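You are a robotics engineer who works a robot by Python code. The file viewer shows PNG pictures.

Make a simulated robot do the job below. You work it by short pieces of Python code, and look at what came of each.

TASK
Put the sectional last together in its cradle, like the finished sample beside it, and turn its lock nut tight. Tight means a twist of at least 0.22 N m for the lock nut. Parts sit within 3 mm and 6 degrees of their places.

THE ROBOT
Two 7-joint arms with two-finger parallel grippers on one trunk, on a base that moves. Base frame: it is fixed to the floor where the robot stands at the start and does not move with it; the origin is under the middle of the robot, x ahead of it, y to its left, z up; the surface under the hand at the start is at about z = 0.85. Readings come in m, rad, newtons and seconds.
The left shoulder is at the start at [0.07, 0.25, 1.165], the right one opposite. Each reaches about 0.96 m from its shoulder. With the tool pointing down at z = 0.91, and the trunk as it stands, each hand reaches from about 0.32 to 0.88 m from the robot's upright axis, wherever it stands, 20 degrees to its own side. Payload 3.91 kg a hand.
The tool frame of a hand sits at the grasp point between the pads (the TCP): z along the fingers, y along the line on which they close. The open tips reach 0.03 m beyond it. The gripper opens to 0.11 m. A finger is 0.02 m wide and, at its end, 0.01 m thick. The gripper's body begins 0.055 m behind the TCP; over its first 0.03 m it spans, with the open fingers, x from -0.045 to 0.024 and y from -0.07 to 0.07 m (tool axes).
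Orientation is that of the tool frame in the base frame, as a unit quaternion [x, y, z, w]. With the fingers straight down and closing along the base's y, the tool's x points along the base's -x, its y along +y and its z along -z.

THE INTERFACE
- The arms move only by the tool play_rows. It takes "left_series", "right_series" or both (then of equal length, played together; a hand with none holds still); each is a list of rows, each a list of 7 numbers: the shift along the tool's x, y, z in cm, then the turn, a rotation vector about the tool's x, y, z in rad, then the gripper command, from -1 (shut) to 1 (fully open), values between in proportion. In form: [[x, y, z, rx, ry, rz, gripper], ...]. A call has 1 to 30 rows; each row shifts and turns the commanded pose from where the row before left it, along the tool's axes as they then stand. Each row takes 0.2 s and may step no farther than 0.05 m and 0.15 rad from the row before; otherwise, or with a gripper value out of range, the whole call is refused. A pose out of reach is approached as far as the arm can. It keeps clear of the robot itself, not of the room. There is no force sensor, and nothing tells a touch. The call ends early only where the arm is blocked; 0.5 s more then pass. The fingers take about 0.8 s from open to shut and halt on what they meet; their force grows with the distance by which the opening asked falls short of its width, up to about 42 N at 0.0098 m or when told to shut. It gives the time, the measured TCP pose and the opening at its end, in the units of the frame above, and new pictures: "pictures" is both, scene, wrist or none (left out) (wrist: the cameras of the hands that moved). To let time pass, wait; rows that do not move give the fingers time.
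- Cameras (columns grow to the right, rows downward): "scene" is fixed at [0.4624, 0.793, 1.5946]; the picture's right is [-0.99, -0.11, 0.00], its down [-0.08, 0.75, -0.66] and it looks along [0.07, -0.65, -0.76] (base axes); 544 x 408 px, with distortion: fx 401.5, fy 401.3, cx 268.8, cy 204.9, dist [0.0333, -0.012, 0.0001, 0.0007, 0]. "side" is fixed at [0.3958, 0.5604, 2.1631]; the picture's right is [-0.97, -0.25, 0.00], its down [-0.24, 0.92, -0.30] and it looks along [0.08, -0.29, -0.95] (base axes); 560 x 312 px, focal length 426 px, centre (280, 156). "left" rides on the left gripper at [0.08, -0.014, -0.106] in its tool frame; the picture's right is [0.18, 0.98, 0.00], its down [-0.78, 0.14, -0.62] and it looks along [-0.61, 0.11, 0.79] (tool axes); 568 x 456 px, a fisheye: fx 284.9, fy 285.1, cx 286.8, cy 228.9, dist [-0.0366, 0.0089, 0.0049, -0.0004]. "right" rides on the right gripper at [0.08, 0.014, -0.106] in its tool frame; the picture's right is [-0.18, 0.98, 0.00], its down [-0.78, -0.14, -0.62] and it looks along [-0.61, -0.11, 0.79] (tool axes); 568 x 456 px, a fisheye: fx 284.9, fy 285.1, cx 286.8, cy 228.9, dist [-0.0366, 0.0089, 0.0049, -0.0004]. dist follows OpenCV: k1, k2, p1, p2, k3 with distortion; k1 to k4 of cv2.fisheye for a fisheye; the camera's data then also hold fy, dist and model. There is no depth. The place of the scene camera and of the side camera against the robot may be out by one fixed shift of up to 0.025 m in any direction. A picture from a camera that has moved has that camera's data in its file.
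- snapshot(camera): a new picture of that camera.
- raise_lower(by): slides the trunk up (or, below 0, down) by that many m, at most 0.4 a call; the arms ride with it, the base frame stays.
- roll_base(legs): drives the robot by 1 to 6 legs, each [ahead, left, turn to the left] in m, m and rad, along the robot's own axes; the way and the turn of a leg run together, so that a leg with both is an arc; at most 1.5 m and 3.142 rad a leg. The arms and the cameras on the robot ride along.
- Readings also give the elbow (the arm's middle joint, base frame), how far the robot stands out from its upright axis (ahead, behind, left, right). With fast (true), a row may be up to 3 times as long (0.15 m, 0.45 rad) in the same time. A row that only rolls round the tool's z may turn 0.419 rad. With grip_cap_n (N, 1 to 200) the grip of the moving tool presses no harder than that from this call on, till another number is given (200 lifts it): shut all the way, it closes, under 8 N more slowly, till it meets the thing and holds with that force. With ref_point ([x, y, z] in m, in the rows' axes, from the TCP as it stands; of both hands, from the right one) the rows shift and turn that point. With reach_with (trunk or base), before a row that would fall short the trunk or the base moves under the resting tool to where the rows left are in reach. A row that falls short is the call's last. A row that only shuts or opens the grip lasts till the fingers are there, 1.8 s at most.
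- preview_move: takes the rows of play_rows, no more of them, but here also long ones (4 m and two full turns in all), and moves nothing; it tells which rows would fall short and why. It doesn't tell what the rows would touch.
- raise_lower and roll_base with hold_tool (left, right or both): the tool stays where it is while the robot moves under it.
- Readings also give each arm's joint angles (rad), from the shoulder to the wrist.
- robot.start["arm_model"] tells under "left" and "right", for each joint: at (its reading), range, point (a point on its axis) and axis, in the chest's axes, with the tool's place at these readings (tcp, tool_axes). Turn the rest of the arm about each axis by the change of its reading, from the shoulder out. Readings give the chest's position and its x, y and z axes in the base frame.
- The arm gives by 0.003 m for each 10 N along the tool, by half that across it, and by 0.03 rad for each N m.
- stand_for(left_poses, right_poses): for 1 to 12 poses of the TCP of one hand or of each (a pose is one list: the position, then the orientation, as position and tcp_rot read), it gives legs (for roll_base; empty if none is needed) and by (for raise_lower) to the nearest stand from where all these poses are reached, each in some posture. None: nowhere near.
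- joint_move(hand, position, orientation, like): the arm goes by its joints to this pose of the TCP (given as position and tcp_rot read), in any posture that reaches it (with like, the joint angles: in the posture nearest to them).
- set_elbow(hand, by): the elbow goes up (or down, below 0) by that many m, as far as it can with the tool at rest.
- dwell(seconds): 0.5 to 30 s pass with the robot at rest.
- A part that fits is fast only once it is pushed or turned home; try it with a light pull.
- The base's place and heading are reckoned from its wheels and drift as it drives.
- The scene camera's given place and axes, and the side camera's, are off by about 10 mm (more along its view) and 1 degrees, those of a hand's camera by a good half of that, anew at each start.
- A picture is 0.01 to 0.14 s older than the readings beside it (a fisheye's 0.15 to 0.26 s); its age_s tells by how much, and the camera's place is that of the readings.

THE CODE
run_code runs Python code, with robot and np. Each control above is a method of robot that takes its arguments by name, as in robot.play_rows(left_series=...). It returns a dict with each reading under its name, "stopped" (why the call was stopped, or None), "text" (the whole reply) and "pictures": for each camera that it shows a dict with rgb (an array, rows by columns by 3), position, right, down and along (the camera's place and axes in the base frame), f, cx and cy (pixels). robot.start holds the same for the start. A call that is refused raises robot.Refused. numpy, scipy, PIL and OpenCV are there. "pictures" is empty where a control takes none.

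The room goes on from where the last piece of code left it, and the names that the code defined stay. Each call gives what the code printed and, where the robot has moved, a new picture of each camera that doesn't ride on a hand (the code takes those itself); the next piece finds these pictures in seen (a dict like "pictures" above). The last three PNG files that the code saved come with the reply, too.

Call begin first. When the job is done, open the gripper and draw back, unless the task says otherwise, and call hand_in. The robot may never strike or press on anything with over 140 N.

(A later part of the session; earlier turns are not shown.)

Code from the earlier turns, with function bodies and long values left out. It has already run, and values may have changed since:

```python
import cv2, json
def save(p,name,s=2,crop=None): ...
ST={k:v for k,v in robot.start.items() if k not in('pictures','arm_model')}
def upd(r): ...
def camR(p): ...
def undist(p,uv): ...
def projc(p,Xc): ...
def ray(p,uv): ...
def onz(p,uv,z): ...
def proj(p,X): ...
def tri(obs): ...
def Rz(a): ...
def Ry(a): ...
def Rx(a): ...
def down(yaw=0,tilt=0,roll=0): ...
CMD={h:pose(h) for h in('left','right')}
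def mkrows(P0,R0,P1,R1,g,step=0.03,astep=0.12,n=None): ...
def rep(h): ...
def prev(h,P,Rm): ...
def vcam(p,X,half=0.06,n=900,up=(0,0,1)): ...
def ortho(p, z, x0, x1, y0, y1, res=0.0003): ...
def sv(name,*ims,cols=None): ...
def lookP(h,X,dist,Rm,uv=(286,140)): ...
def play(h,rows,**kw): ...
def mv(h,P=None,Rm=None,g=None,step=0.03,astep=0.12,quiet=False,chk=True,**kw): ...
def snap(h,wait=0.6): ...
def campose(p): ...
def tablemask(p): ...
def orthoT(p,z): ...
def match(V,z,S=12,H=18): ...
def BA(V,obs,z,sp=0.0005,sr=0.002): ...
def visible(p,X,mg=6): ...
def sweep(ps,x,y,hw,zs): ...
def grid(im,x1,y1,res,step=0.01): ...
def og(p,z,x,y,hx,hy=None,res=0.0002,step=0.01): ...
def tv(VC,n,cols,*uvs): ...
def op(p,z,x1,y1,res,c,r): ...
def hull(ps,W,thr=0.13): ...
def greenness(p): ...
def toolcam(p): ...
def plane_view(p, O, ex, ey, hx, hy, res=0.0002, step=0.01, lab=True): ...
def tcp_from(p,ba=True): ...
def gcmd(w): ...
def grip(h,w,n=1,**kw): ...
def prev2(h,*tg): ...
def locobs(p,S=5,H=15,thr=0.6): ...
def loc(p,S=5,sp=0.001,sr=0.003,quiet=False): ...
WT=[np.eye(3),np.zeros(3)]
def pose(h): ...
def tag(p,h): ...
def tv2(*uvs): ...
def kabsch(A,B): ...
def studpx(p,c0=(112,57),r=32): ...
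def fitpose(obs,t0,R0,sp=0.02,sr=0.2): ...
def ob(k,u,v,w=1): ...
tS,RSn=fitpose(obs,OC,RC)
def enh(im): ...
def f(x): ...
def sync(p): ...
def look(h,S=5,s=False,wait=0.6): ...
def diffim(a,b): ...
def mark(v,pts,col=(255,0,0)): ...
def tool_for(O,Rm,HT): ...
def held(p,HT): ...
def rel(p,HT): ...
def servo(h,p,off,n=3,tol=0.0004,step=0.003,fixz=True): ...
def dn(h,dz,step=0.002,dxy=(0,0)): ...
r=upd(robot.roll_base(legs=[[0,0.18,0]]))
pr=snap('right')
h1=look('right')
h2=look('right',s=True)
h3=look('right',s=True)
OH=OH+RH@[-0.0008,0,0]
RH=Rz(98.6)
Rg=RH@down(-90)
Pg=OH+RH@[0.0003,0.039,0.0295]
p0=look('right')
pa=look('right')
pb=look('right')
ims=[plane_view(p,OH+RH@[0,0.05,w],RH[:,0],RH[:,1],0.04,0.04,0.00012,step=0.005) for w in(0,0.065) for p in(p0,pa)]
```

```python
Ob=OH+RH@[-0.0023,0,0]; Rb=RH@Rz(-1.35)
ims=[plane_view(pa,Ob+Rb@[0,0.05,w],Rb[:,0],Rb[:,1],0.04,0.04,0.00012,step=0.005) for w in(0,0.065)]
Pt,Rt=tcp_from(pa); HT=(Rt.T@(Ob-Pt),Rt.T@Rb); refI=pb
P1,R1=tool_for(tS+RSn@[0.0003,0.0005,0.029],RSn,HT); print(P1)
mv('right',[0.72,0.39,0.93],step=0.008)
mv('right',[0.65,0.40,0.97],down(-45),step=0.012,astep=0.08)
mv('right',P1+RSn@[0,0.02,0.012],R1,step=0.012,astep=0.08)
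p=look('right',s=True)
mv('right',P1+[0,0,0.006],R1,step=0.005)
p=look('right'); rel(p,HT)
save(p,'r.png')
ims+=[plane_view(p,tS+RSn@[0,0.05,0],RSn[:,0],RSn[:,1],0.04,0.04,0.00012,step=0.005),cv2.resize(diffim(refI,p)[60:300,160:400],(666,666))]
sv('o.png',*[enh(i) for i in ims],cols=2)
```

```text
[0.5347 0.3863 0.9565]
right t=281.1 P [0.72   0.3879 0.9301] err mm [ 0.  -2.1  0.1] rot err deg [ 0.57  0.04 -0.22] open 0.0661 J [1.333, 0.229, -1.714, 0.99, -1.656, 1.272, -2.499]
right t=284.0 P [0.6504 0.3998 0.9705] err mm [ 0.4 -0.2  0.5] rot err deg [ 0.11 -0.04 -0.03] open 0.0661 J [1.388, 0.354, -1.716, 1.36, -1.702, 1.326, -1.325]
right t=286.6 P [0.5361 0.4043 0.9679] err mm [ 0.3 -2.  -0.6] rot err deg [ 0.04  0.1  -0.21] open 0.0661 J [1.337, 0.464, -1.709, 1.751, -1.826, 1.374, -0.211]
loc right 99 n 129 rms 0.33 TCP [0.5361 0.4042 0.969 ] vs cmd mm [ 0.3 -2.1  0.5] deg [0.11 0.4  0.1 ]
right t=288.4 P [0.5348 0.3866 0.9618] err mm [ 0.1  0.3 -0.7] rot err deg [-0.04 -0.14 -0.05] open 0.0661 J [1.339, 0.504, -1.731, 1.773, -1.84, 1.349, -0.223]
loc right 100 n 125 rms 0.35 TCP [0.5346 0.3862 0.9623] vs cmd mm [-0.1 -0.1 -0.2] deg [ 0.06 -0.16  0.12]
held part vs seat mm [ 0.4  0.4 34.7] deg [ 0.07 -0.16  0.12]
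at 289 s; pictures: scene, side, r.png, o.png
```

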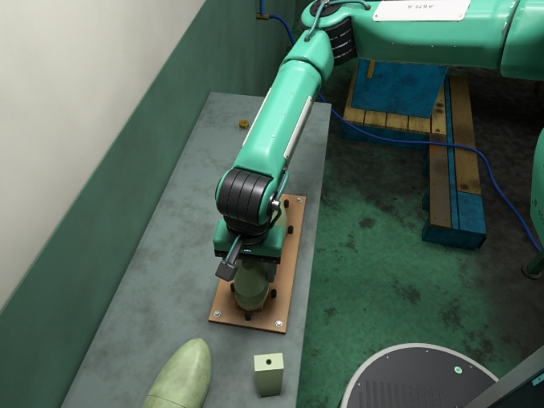

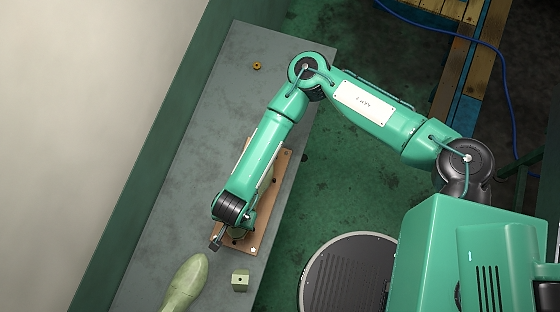

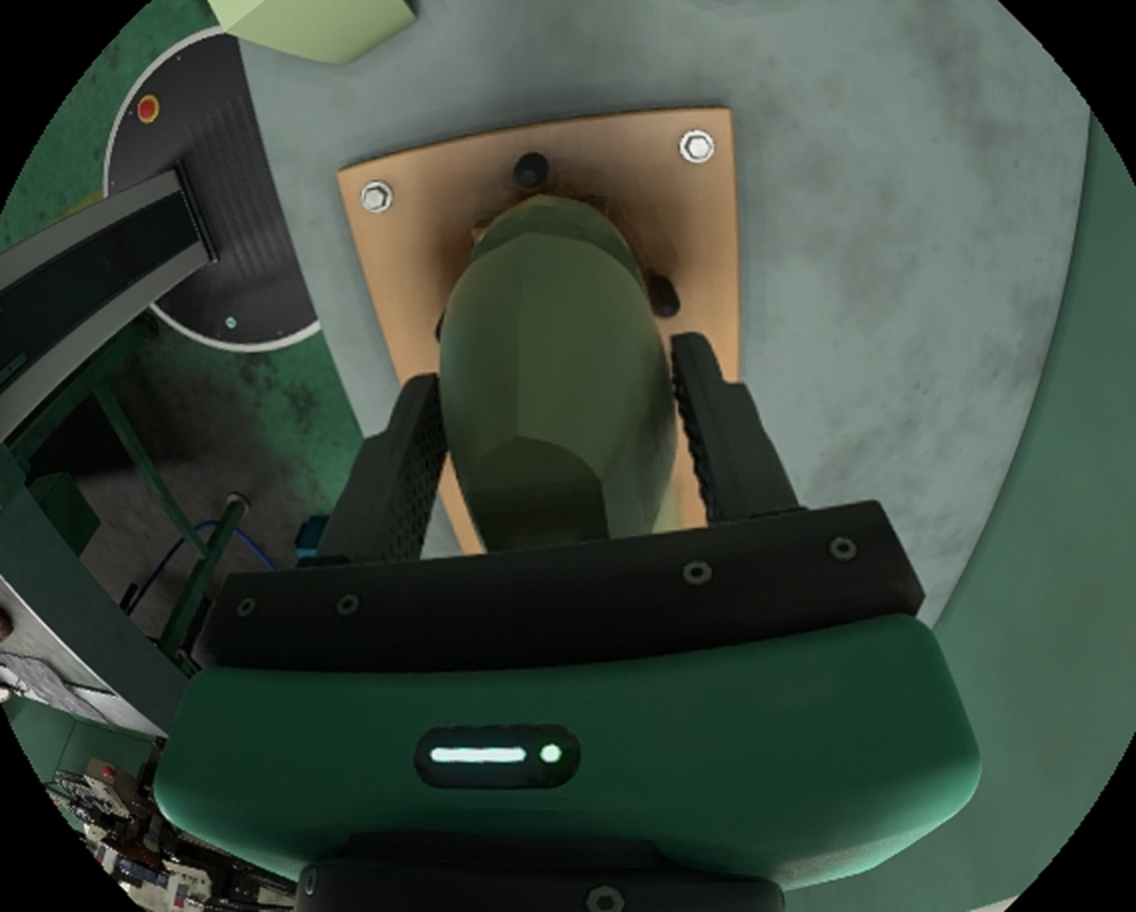

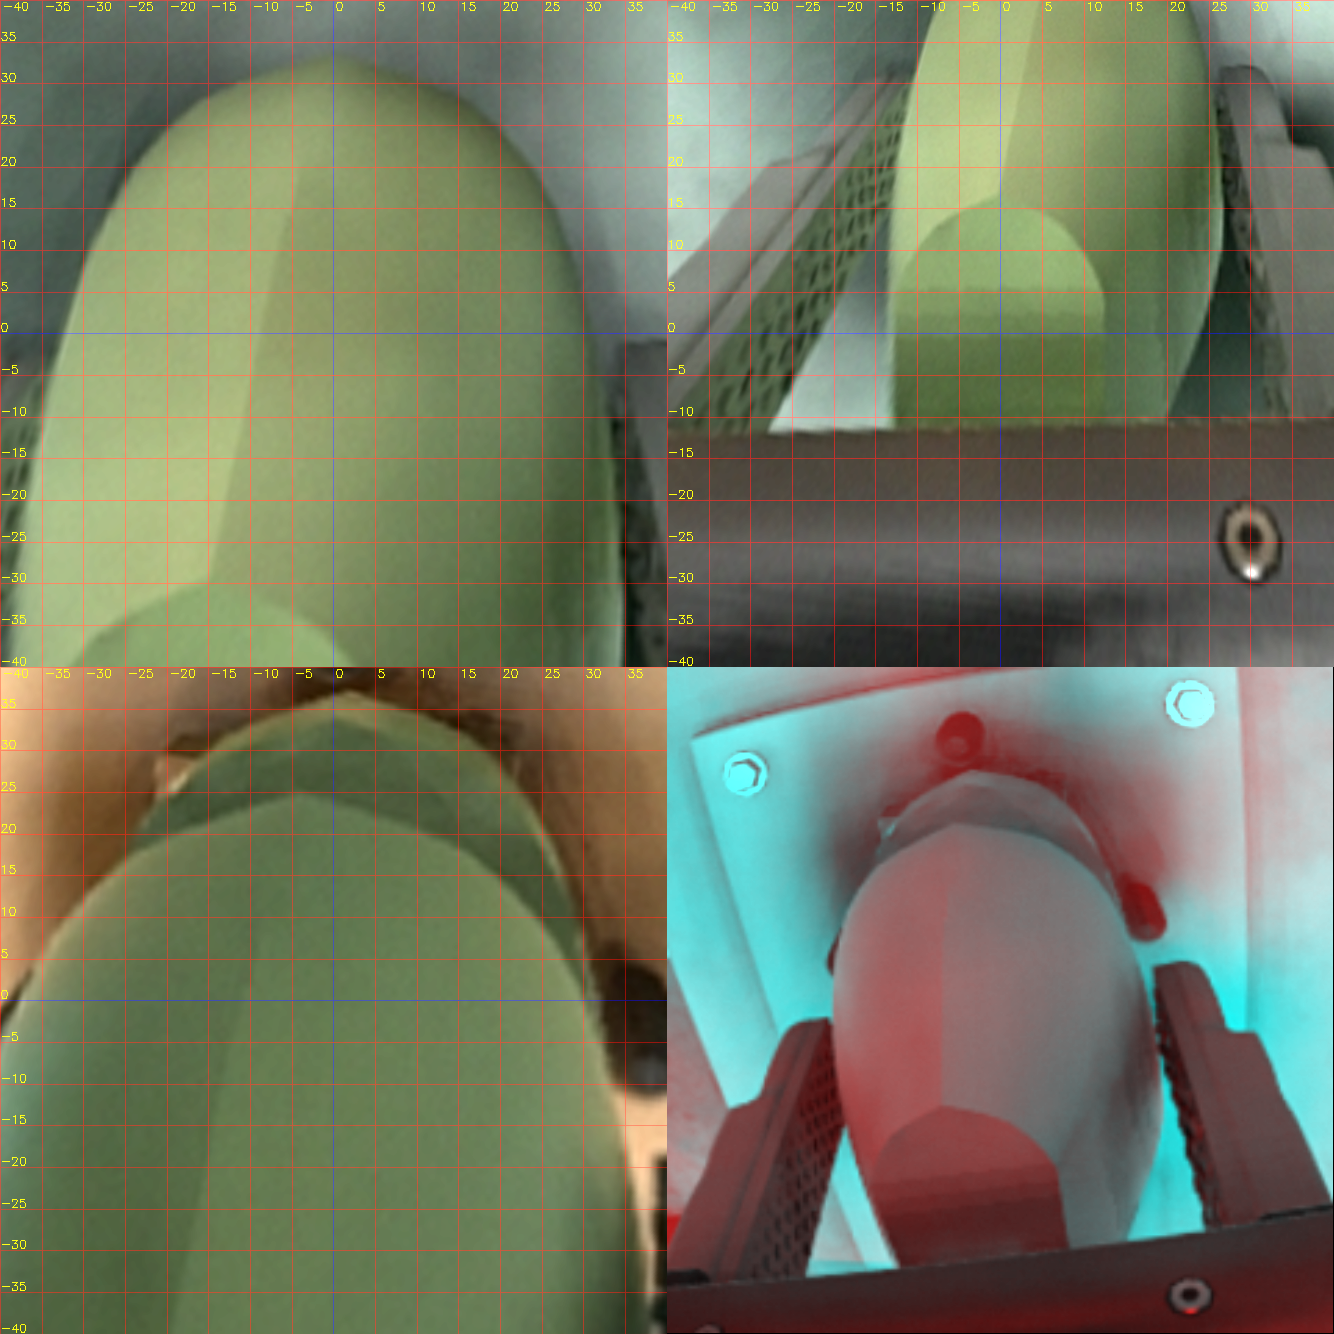

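```python
S=[]
p=dn('right',0.011,0.003,dxy=(0.0002,0.0003)); S.append(p)
p=dn('right',0.005); S.append(p)
p=dn('right',0.005); S.append(p)
sv('o.png',*[cv2.resize(diffim(refI,p)[60:300,160:400],(500,500)) for p in S])
```

```text
held part vs seat mm [ 1.6  0.8 23.8] deg [ 0.05 -0.14  0.11]
   vs cmd [ 0.9 -0.1 -0.2] read [ 0.6  0.6 -0.3] open 0.0661
held part vs seat mm [ 1.3  0.1 18.4] deg [ 0.01 -0.07  0.1 ]
   vs cmd [ 0.6 -0.7 -0.5] read [ 0.5 -0.2 -0.8] open 0.0661
held part vs seat mm [ 0.4  0.2 12.6] deg [ 0.06 -0.12  0.1 ]
   vs cmd [-0.3 -0.6 -1.4] read [-0.  -0.5 -1.1] open 0.0661
at 294 s; pictures: scene, side, o.png
```

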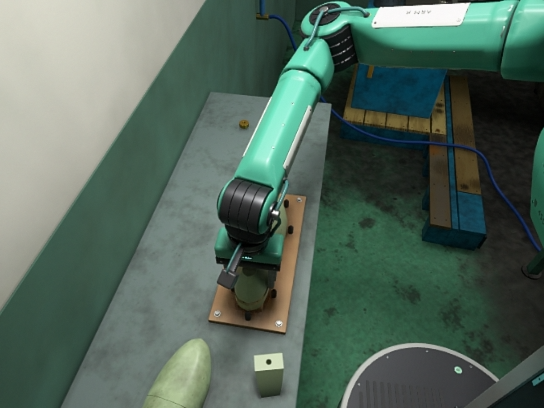

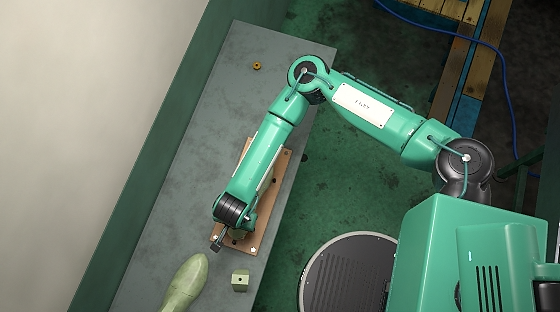

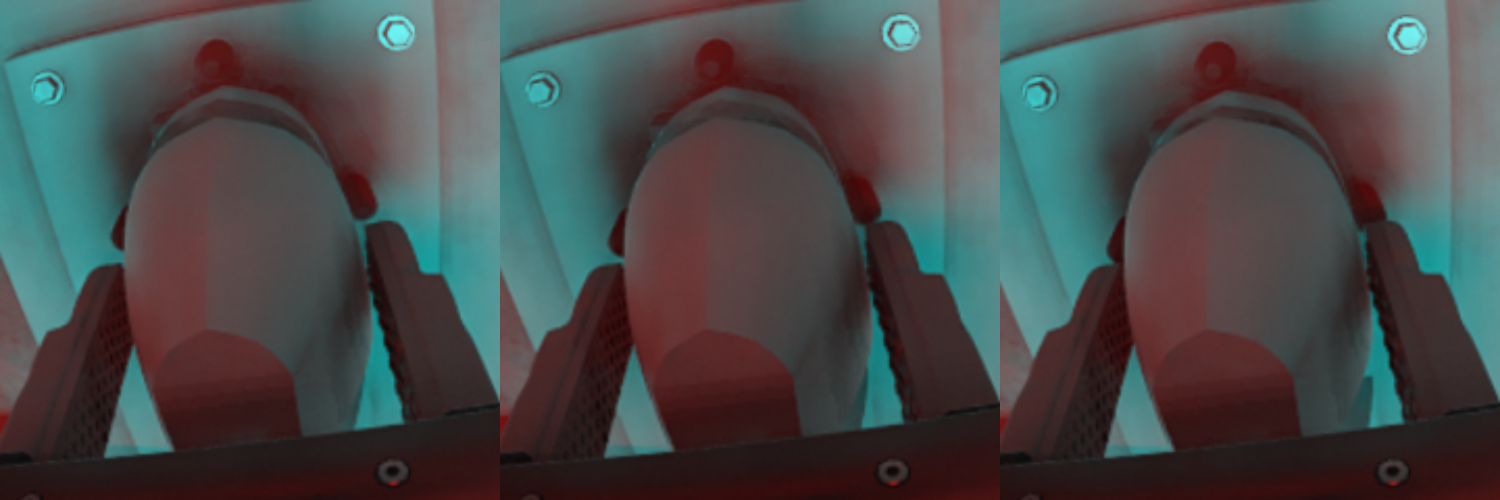

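```python
S=[]
p=dn('right',0.008,dxy=(0,0.0003)); S.append(p)
p=dn('right',0.006); S.append(p)
p=dn('right',0.0015); S.append(p)
d,e=rel(p,HT)
if d[2]<0.0008:
    grip('right',0.09); p=look('right')
    P,Rm=CMD['right']; mv('right',P+[0,0,0.05],step=0.008); mv('right',P+[0,0,0.105],step=0.02)
    mv('right',[0.527,0.30,1.02],step=0.02); p=look('right'); save(p,'r.png'); g1=p
    sv('v.png',*[enh(plane_view(p,tS+RSn@[0,0.0,w],RSn[:,0],RSn[:,1],0.045,0.04,0.00012,step=0.005)) for w in(0,0.065)])
sv('o.png',*[cv2.resize(diffim(refI,p)[60:300,160:400],(500,500)) for p in S])
```

```text
held part vs seat mm [1.8 1.1 5.2] deg [0.04 0.04 0.11]
   vs cmd [ 1.3 -0.1 -0.8] read [ 0.8  0.2 -0.3] open 0.0661
held part vs seat mm [1.8 1.2 0.3] deg [-0.02 -0.1   0.06]
   vs cmd [1.2 0.1 0.3] read [ 1.3  0.2 -0.5] open 0.0661
held part vs seat mm [1.8 1.1 0.1] deg [-0.01  0.08  0.13]
   vs cmd [ 1.3 -0.   1.6] read [1.4 0.3 0.8] open 0.0661
held part vs seat mm [1.8 1.1 0.1] deg [-0.01  0.08  0.13]
opening 0.0898
loc right 107 n 106 rms 0.32 TCP [0.5354 0.3878 0.9258] vs cmd mm [ 0.5  1.  -0.2] deg [ 0.01 -0.39 -0.38]
right t=301.3 P [0.5342 0.3874 0.9763] err mm [-0.7  0.6  0.3] rot err deg [ 0.03 -0.55 -0.62] open 0.0898 J [1.353, 0.51, -1.712, 1.792, -1.829, 1.374, -0.208]
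right t=302.3 P [0.5336 0.389  1.0316] err mm [-1.3  2.2  0.6] rot err deg [-0.13 -0.55 -0.62] open 0.0898 J [1.424, 0.524, -1.66, 1.84, -1.752, 1.449, -0.197]
right t=303.8 P [0.526  0.3007 1.0185] err mm [-1.   0.7 -1.5] rot err deg [ 0.03 -0.55 -0.62] open 0.0898 J [1.424, 0.735, -1.691, 1.93, -1.766, 1.403, -0.312]
loc right 108 n 132 rms 0.29 TCP [0.5272 0.2983 1.0177] vs cmd mm [ 0.2 -1.7 -2.3] deg [-0.03 -0.43 -0.34]
at 304 s; pictures: scene, side, r.png, v.png, o.png
```

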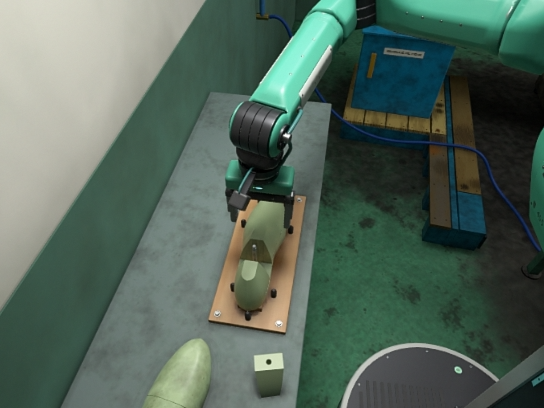

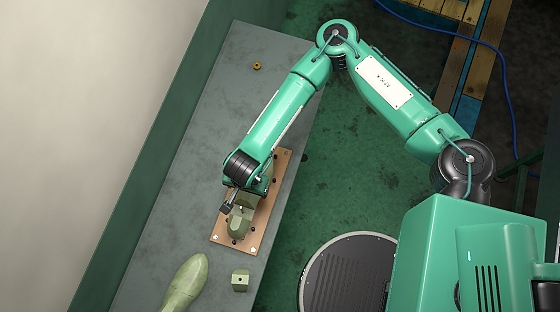

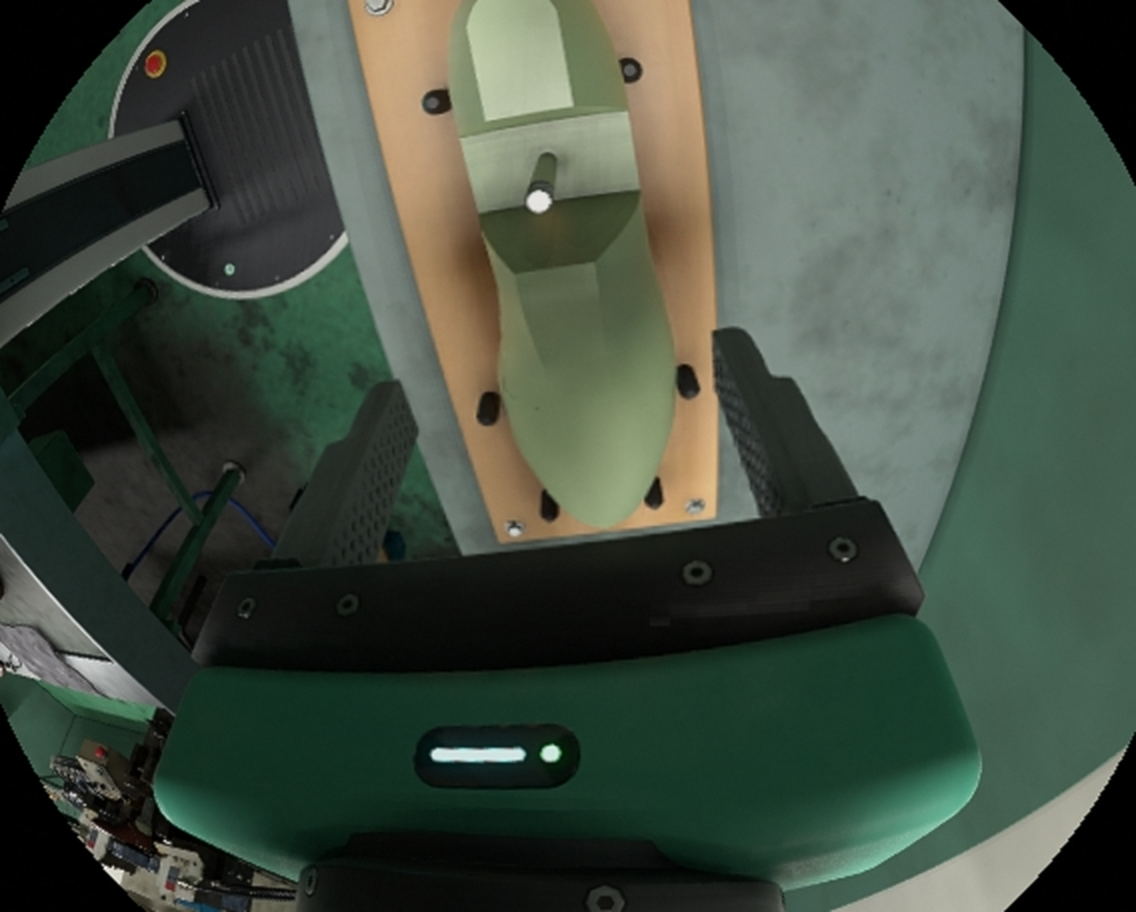

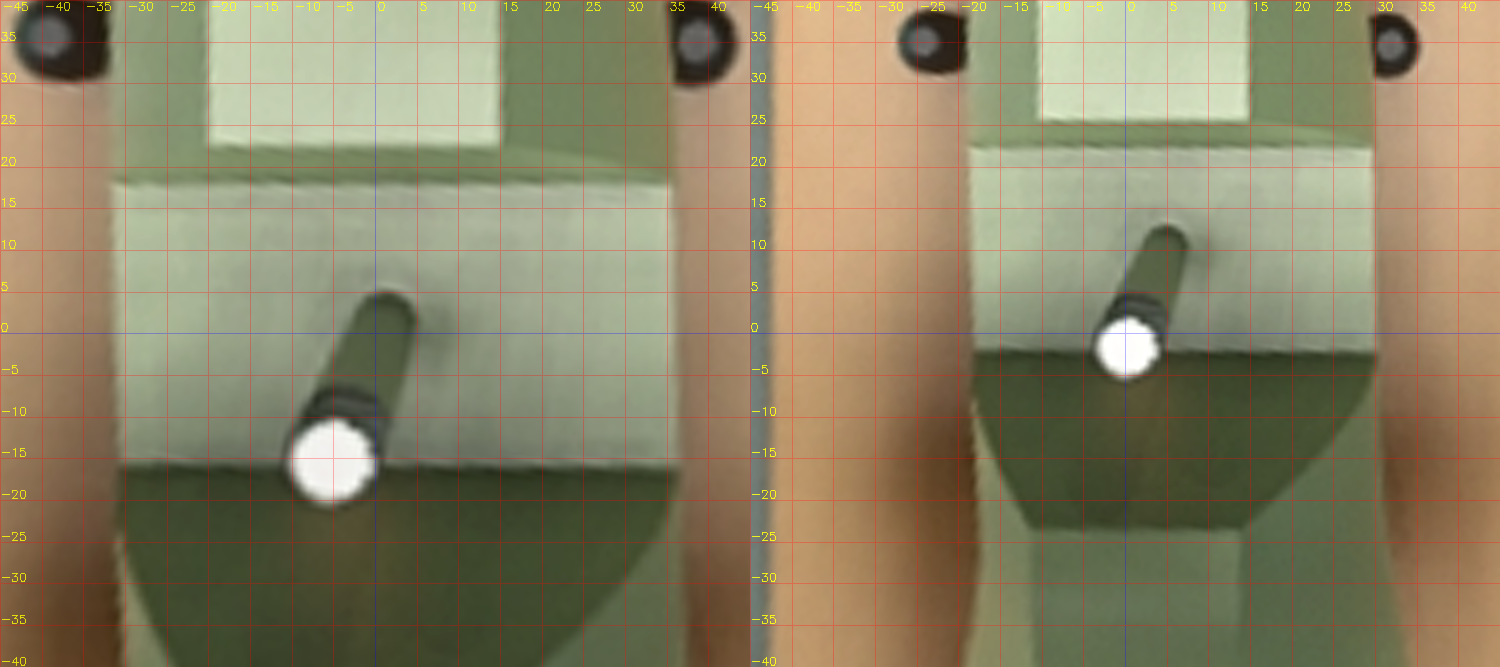

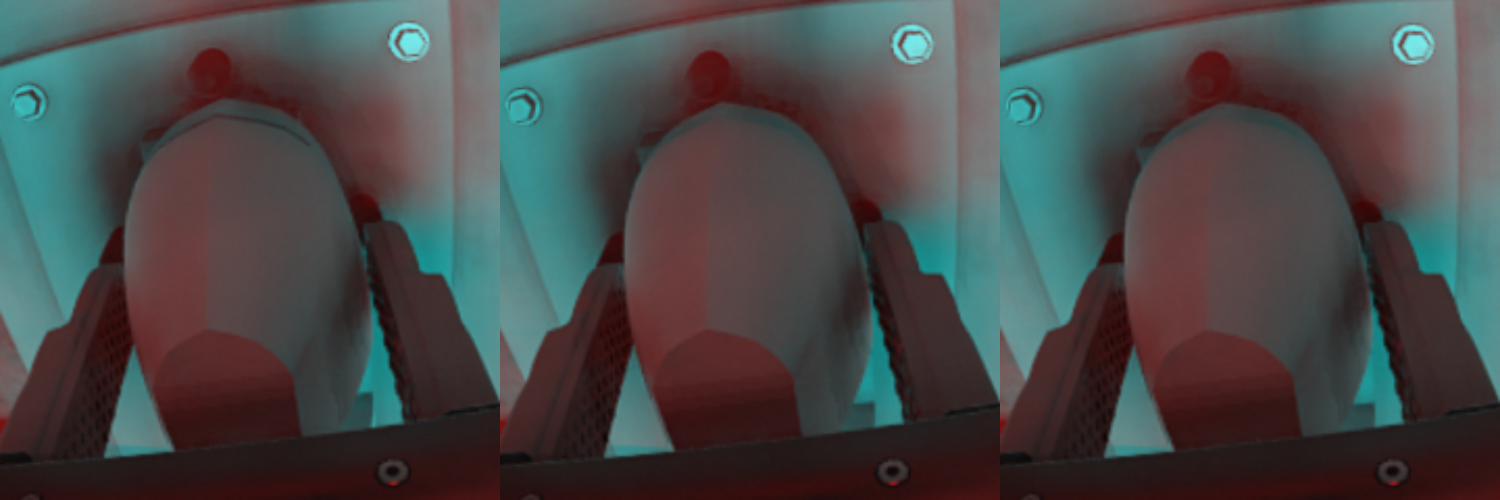

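```python
mv('right',[0.51,0.42,1.04],down(-60))
WV=[]
for X,dist,yaw,tilt in (((0.48,0.555,0.89),0.21,-90,-10),((0.48,0.555,0.89),0.21,-170,-10),((0.48,0.555,0.89),0.21,-90,18),((0.48,0.555,0.89),0.21,0,-10),((0.48,0.555,0.89),0.21,0,18),((0.48,0.555,0.89),0.21,60,-10)):
    Rm=down(yaw,tilt); P=lookP('right',X,dist,Rm); print(P)
    mv('right',P,Rm,astep=0.14); WV.append(look('right'))
VC=[vcam(p,[0.48,0.555,0.885],0.055,600,up=(1,0,1)) for p in WV]
sv('v.png',*[enh(v['rgb']) for v in VC],cols=3)
```

```text
right t=305.9 P [0.5094 0.4208 1.0373] err mm [-0.6  0.8 -2.7] rot err deg [-0.11 -0.2  -0.51] open 0.0898 J [1.456, 0.459, -1.695, 1.876, -1.73, 1.436, -0.651]
[0.4795 0.5618 0.9815]
right t=307.5 P [0.4809 0.5643 0.9814] err mm [ 1.4  2.5 -0.1] rot err deg [-0.14 -0.12 -0.4 ] open 0.0898 J [1.36, 0.019, -1.744, 1.566, -1.789, 1.567, 0.017]
loc right 109 n 109 rms 0.27 TCP [0.4808 0.5638 0.9829] vs cmd mm [1.3 2.1 1.4] deg [ 0.2  -0.08  0.05]
[0.4866 0.5567 0.9815]
right t=310.5 P [0.4878 0.5591 0.9803] err mm [ 1.2  2.4 -1.2] rot err deg [ 0.05 -0.33 -0.56] open 0.0898 J [1.248, 0.103, -1.592, 1.536, -1.731, 1.555, 1.271]
loc right 110 n 86 rms 0.43 TCP [0.4852 0.5569 0.9801] vs cmd mm [-1.4  0.2 -1.4] deg [ 0.29 -0.4  -0.15]
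[0.4795 0.518  0.9739]
right t=313.6 P [0.4806 0.5185 0.9733] err mm [ 1.1  0.5 -0.6] rot err deg [ 0.31 -0.35 -0.38] open 0.0898 J [1.258, 0.367, -1.672, 1.834, -1.897, 1.126, -0.07]
loc right 111 n 210 rms 0.30 TCP [0.4791 0.5187 0.9725] vs cmd mm [-0.3  0.6 -1.5] deg [ 0.34 -0.21 -0.2 ]
[0.4732 0.5545 0.9815]
right t=317.0 P [0.474  0.5551 0.9811] err mm [ 0.8  0.6 -0.4] rot err deg [ 0.27  0.02 -0.44] open 0.0898 J [1.494, 0.084, -1.916, 1.765, -1.908, 1.269, -1.361]
loc right 112 n 82 rms 0.30 TCP [0.4727 0.5552 0.9803] vs cmd mm [-0.5  0.7 -1.1] deg [ 0.23 -0.06 -0.1 ]
[0.517  0.5545 0.9739]
right t=318.7 P [0.5188 0.555  0.9741] err mm [1.8 0.5 0.2] rot err deg [ 0.01  0.06 -0.7 ] open 0.0898 J [1.384, 0.068, -1.775, 1.347, -1.403, 1.405, -1.883]
loc right 113 n 58 rms 0.31 TCP [0.517  0.5549 0.9741] vs cmd mm [0.  0.4 0.1] deg [ 0.    0.08 -0.15]
[0.4771 0.5489 0.9815]
right t=321.4 P [0.4792 0.5512 0.9819] err mm [2.1 2.3 0.4] rot err deg [-0.11 -0.12 -0.3 ] open 0.0898 J [1.487, 0.175, -1.892, 1.787, -1.848, 1.122, -2.492]
loc right 114 n 185 rms 0.32 TCP [0.476  0.5497 0.9815] vs cmd mm [-1.1  0.8 -0. ] deg [-0.2   0.01 -0.06]
at 322 s; pictures: scene, side, v.png
```

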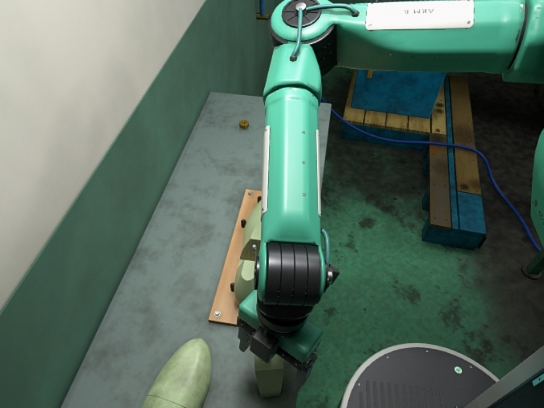

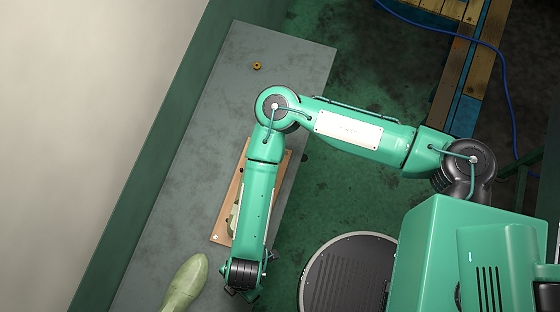

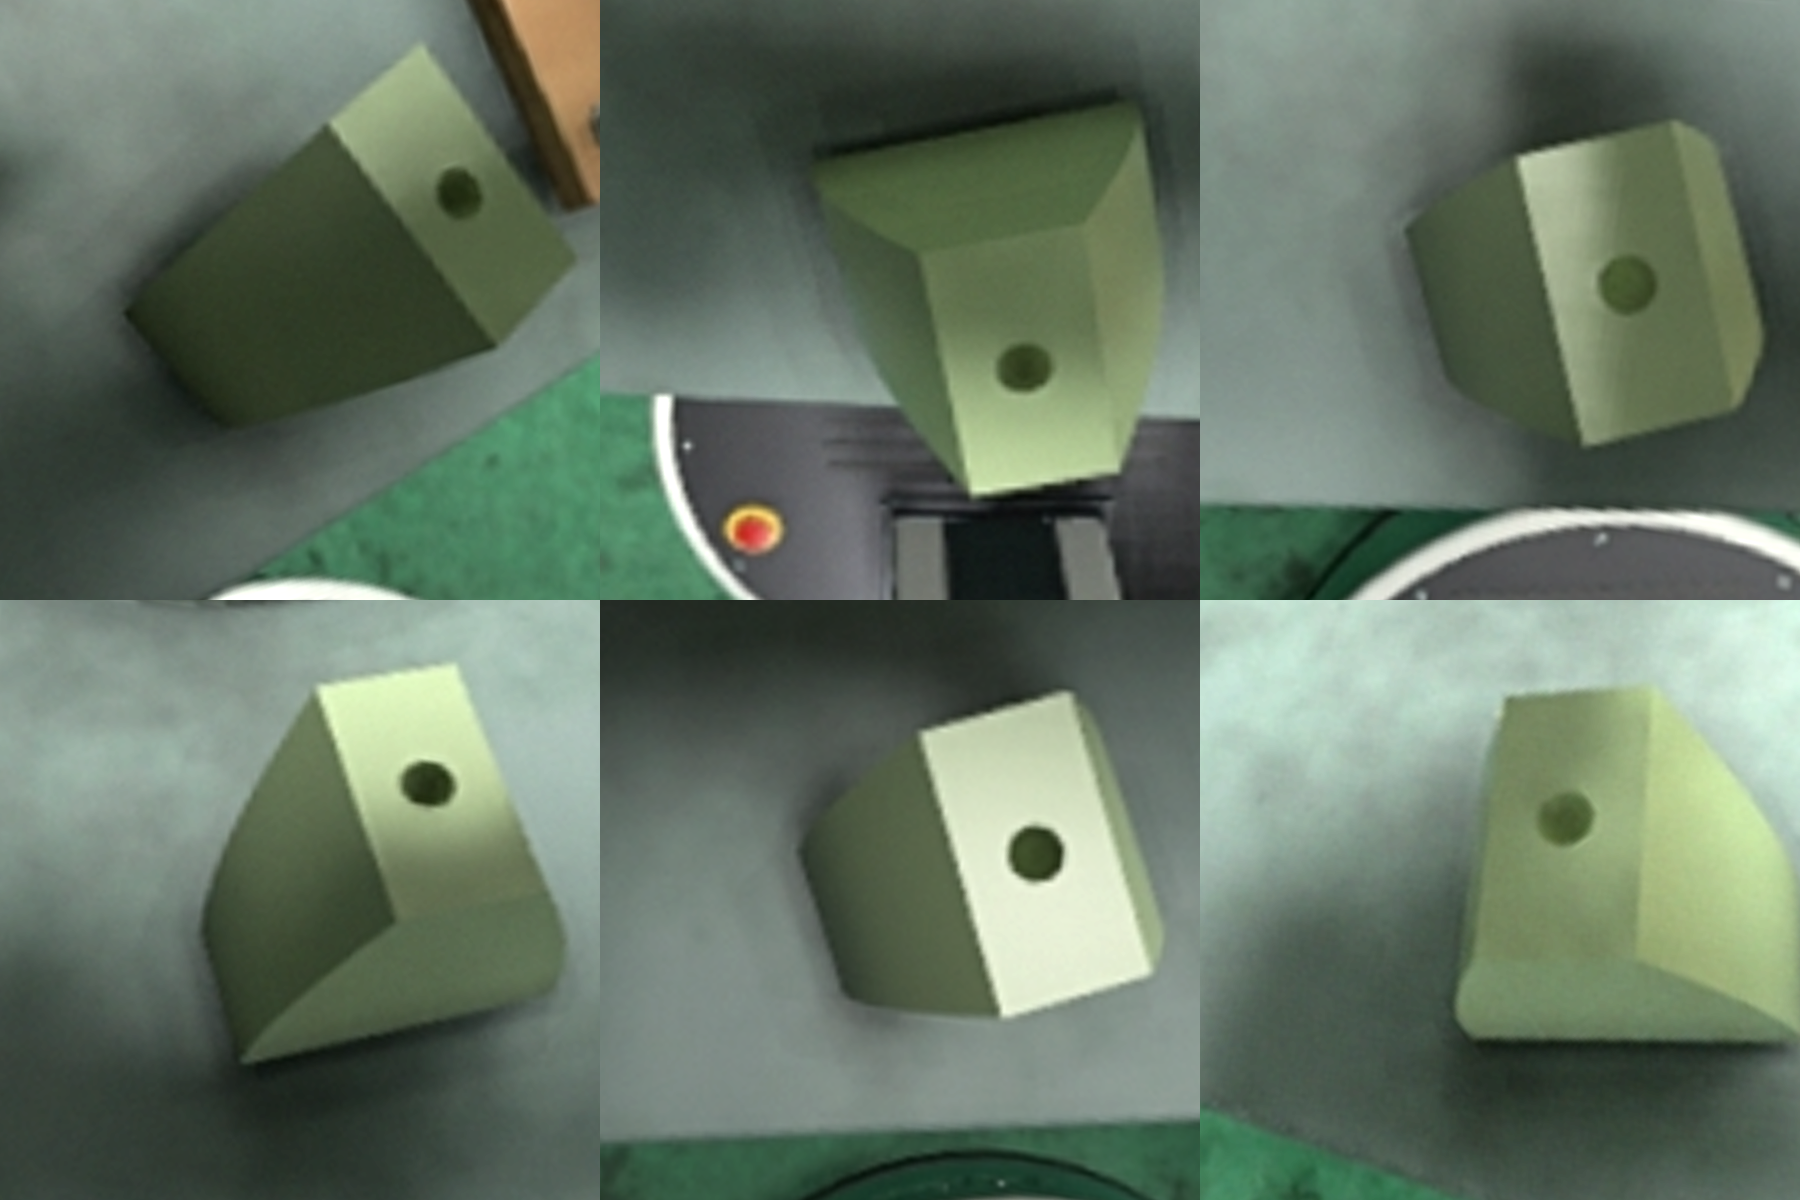

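```python
Wc={}
Wc['hole']=tv(VC,600,3,(460,192),(1024,367),(1627,285),(428,783),(1036,853),(1565,818))
Wc['A']=tv(VC,600,3,(330,124),(919,251),(1517,157),(317,687),(920,732),(1505,698))
Wc['B']=tv(VC,600,3,(421,43),(1086,224),(1676,120),(456,663),(1070,690),(1651,686))
Wc['C']=tv(VC,600,3,(576,262),(1120,471),(1740,405),(1154,971),(1638,960))
Wc['D']=tv(VC,600,3,(497,347),(972,496),(1586,447),(396,922),(1003,1019))
for k,v in Wc.items(): print(k,v)
dv=(Wc['A'][0]+Wc['B'][0]-Wc['C'][0]-Wc['D'][0])/2; hd=np.degrees(np.arctan2(dv[1],dv[0])); print(hd,np.linalg.norm(dv))
OW=np.r_[Wc['hole'][0][:2],0.8502]; RW=Rz(hd-90)
for k,v in Wc.items(): print(k,np.round((v[0]-OW)@RW*1000,1))
ims=[plane_view(p,OW,RW[:,0],RW[:,1],0.042,0.025,0.0001,step=0.005) for p in WV]
sv('o.png',*[enh(i) for i in ims],cols=2)
```

```text
hole (array([0.4844, 0.5353, 0.9155]), np.float64(3.1))
A (array([0.5049, 0.5522, 0.9151]), np.float64(3.3))
B (array([0.5099, 0.5275, 0.9155]), np.float64(4.3))
C (array([0.4638, 0.518 , 0.915 ]), np.float64(4.2))
D (array([0.4587, 0.5429, 0.9154]), np.float64(2.7))
11.479924925968467 0.04710470178018323
hole [ 0.   0.  65.3]
A [-12.4  23.5  64.9]
B [12.7 23.4 65.3]
C [ 12.9 -23.7  64.8]
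D [-12.5 -23.7  65.2]
at 322 s; pictures: o.png
```

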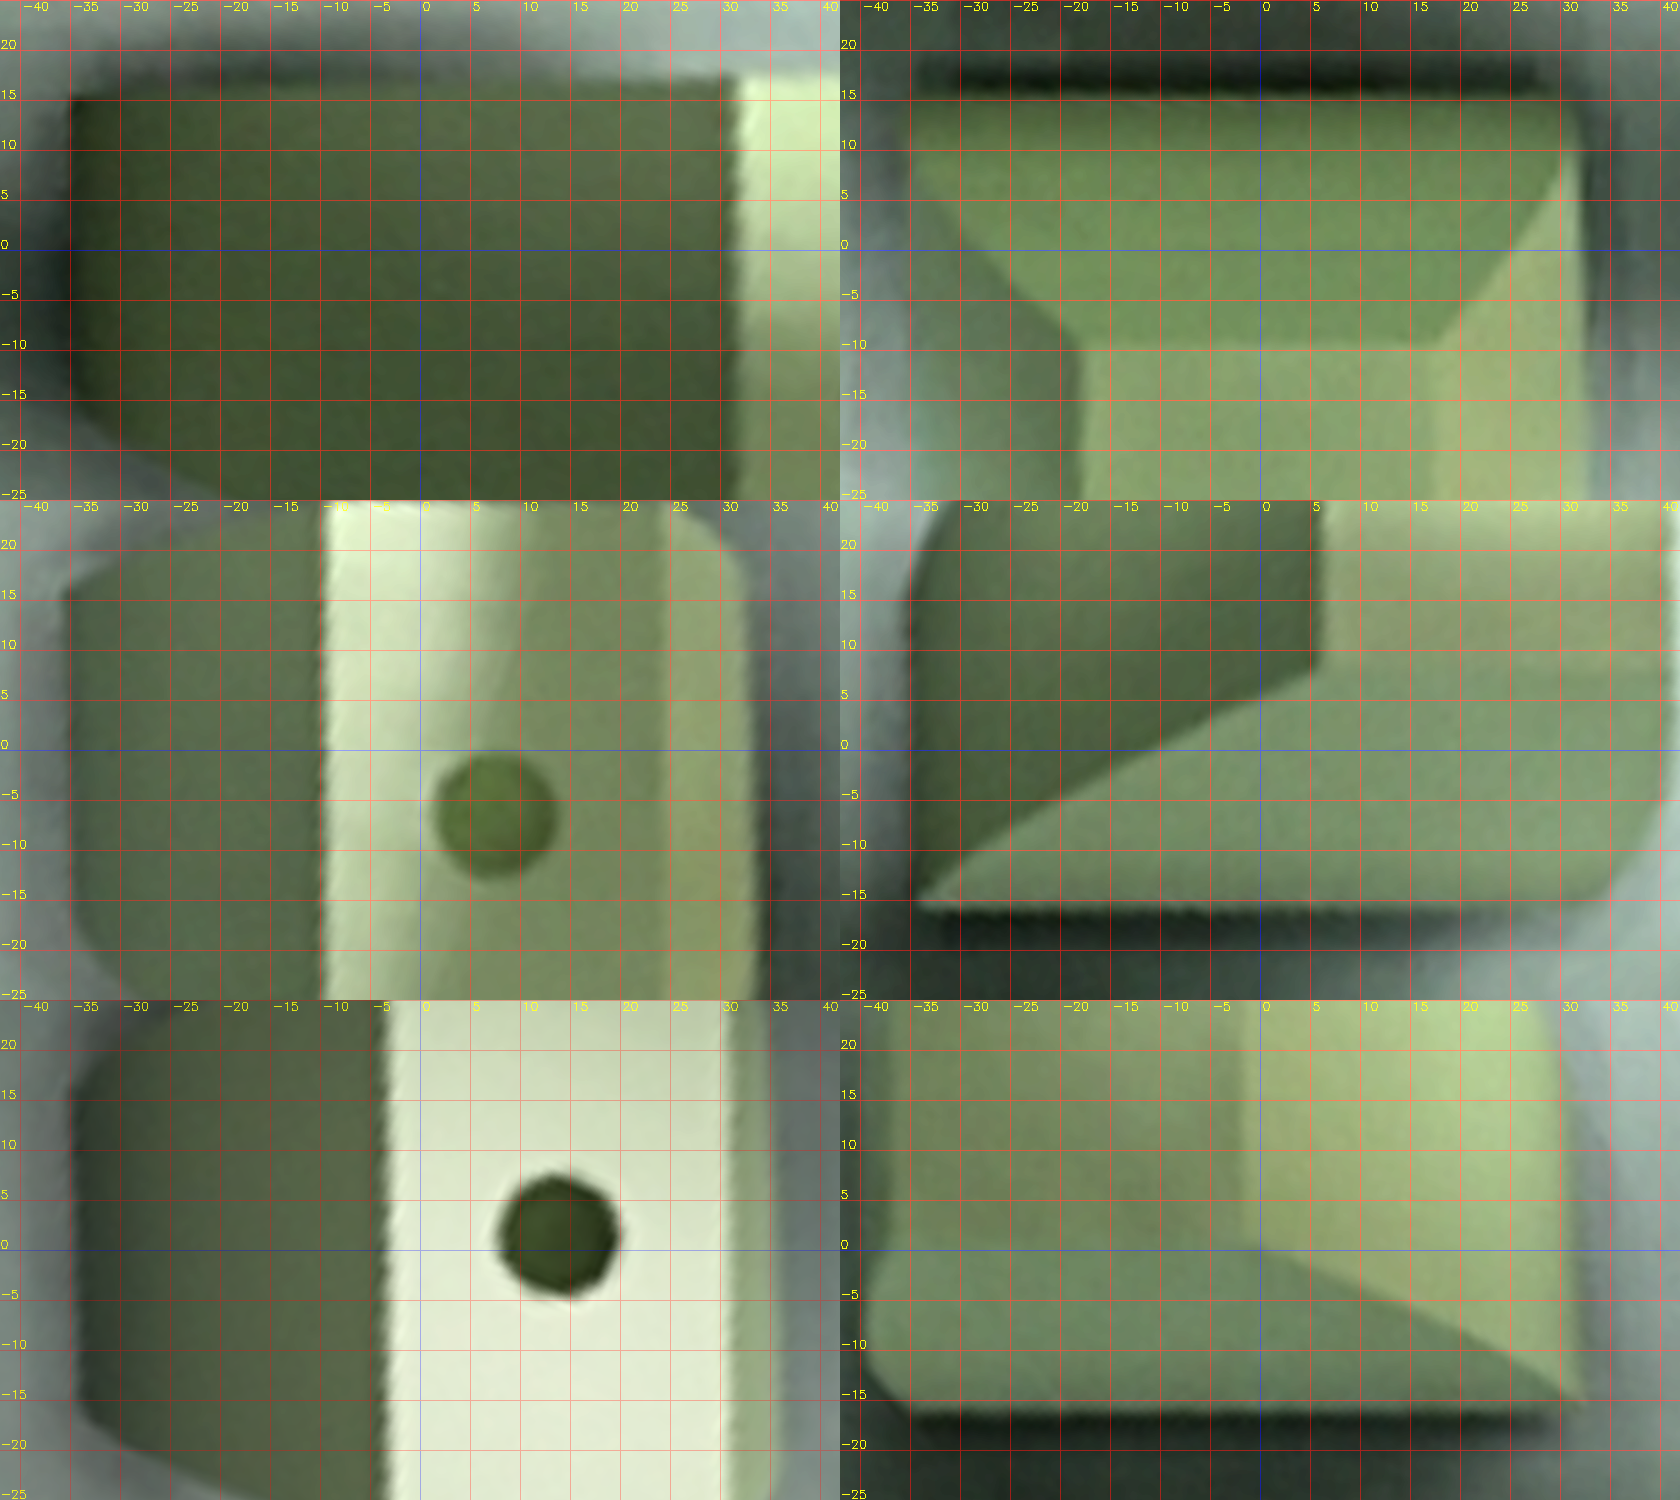

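```python
RW=Rz(hd+90)
Rg=RW@down(-90); Pg=OW+RW@[0.0014,0.0,0.0295]
mv('right',Pg+[0,0,0.10],Rg,g=gcmd(0.09)); p=look('right',s=True)
mv('right',Pg+[0,0,0.025],Rg,step=0.012); p=look('right',s=True)
mv('right',Pg,Rg,step=0.005); p0=look('right')
grip('right',0.0,grip_cap_n=30)
pa=look('right')
mv('right',Pg+[0,0,0.012],step=0.003)
pb=look('right')
sv('v.png',*[cv2.resize(diffim(a,b)[40:300,170:400],None,fx=2.5,fy=2.5,interpolation=cv2.INTER_CUBIC) for a,b in((p0,pa),(pa,pb))])
ims=[plane_view(p,OW+RW@[0,0.015,w],RW[:,0],RW[:,1],0.04,0.02,0.0001,step=0.005) for w in(0,0.065) for p in(p0,pa)]
sv('o.png',*[enh(i) for i in ims],cols=2)
```

```text
right t=324.0 P [0.484  0.5366 0.9786] err mm [-0.1 -0.1 -1.1] rot err deg [-0.06 -0.58 -0.57] open 0.0898 J [1.447, 0.147, -1.836, 1.696, -1.747, 1.307, -1.744]
loc right 115 n 60 rms 0.38 TCP [0.4835 0.5378 0.9792] vs cmd mm [-0.7  1.1 -0.5] deg [ 0.03 -0.42  0.01]
right t=326.3 P [0.4859 0.5376 0.9047] err mm [1.8 0.9 0. ] rot err deg [-0.24  0.09 -0.46] open 0.0898 J [1.337, 0.115, -1.906, 1.59, -1.827, 1.223, -1.778]
loc right 116 n 42 rms 0.18 TCP [0.4829 0.538  0.9037] vs cmd mm [-1.2  1.3 -1. ] deg [-0.17  0.24 -0.25]
right t=328.2 P [0.4871 0.5355 0.8816] err mm [ 3.  -1.2  1.9] rot err deg [ 0.15 -0.33 -0.46] open 0.0895 J [1.306, 0.115, -1.927, 1.562, -1.859, 1.189, -1.787]
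loc right 117 n 44 rms 0.22 TCP [0.4844 0.5355 0.8809] vs cmd mm [ 0.3 -1.2  1.2] deg [ 0.24 -0.14 -0.16]
opening 0.0664
loc right 118 n 44 rms 0.23 TCP [0.4846 0.5348 0.8812] vs cmd mm [ 0.5 -1.9  1.5] deg [0.3  0.18 0.2 ]
right t=332.1 P [0.4871 0.5345 0.8918] err mm [ 3.  -2.2  0.1] rot err deg [ 0.13 -0.1  -0.23] open 0.0664 J [1.323, 0.122, -1.916, 1.58, -1.843, 1.203, -1.791]
loc right 119 n 45 rms 0.23 TCP [0.4842 0.5353 0.8922] vs cmd mm [ 0.1 -1.4  0.5] deg [0.14 0.21 0.13]
at 333 s; pictures: scene, side, v.png, o.png
```

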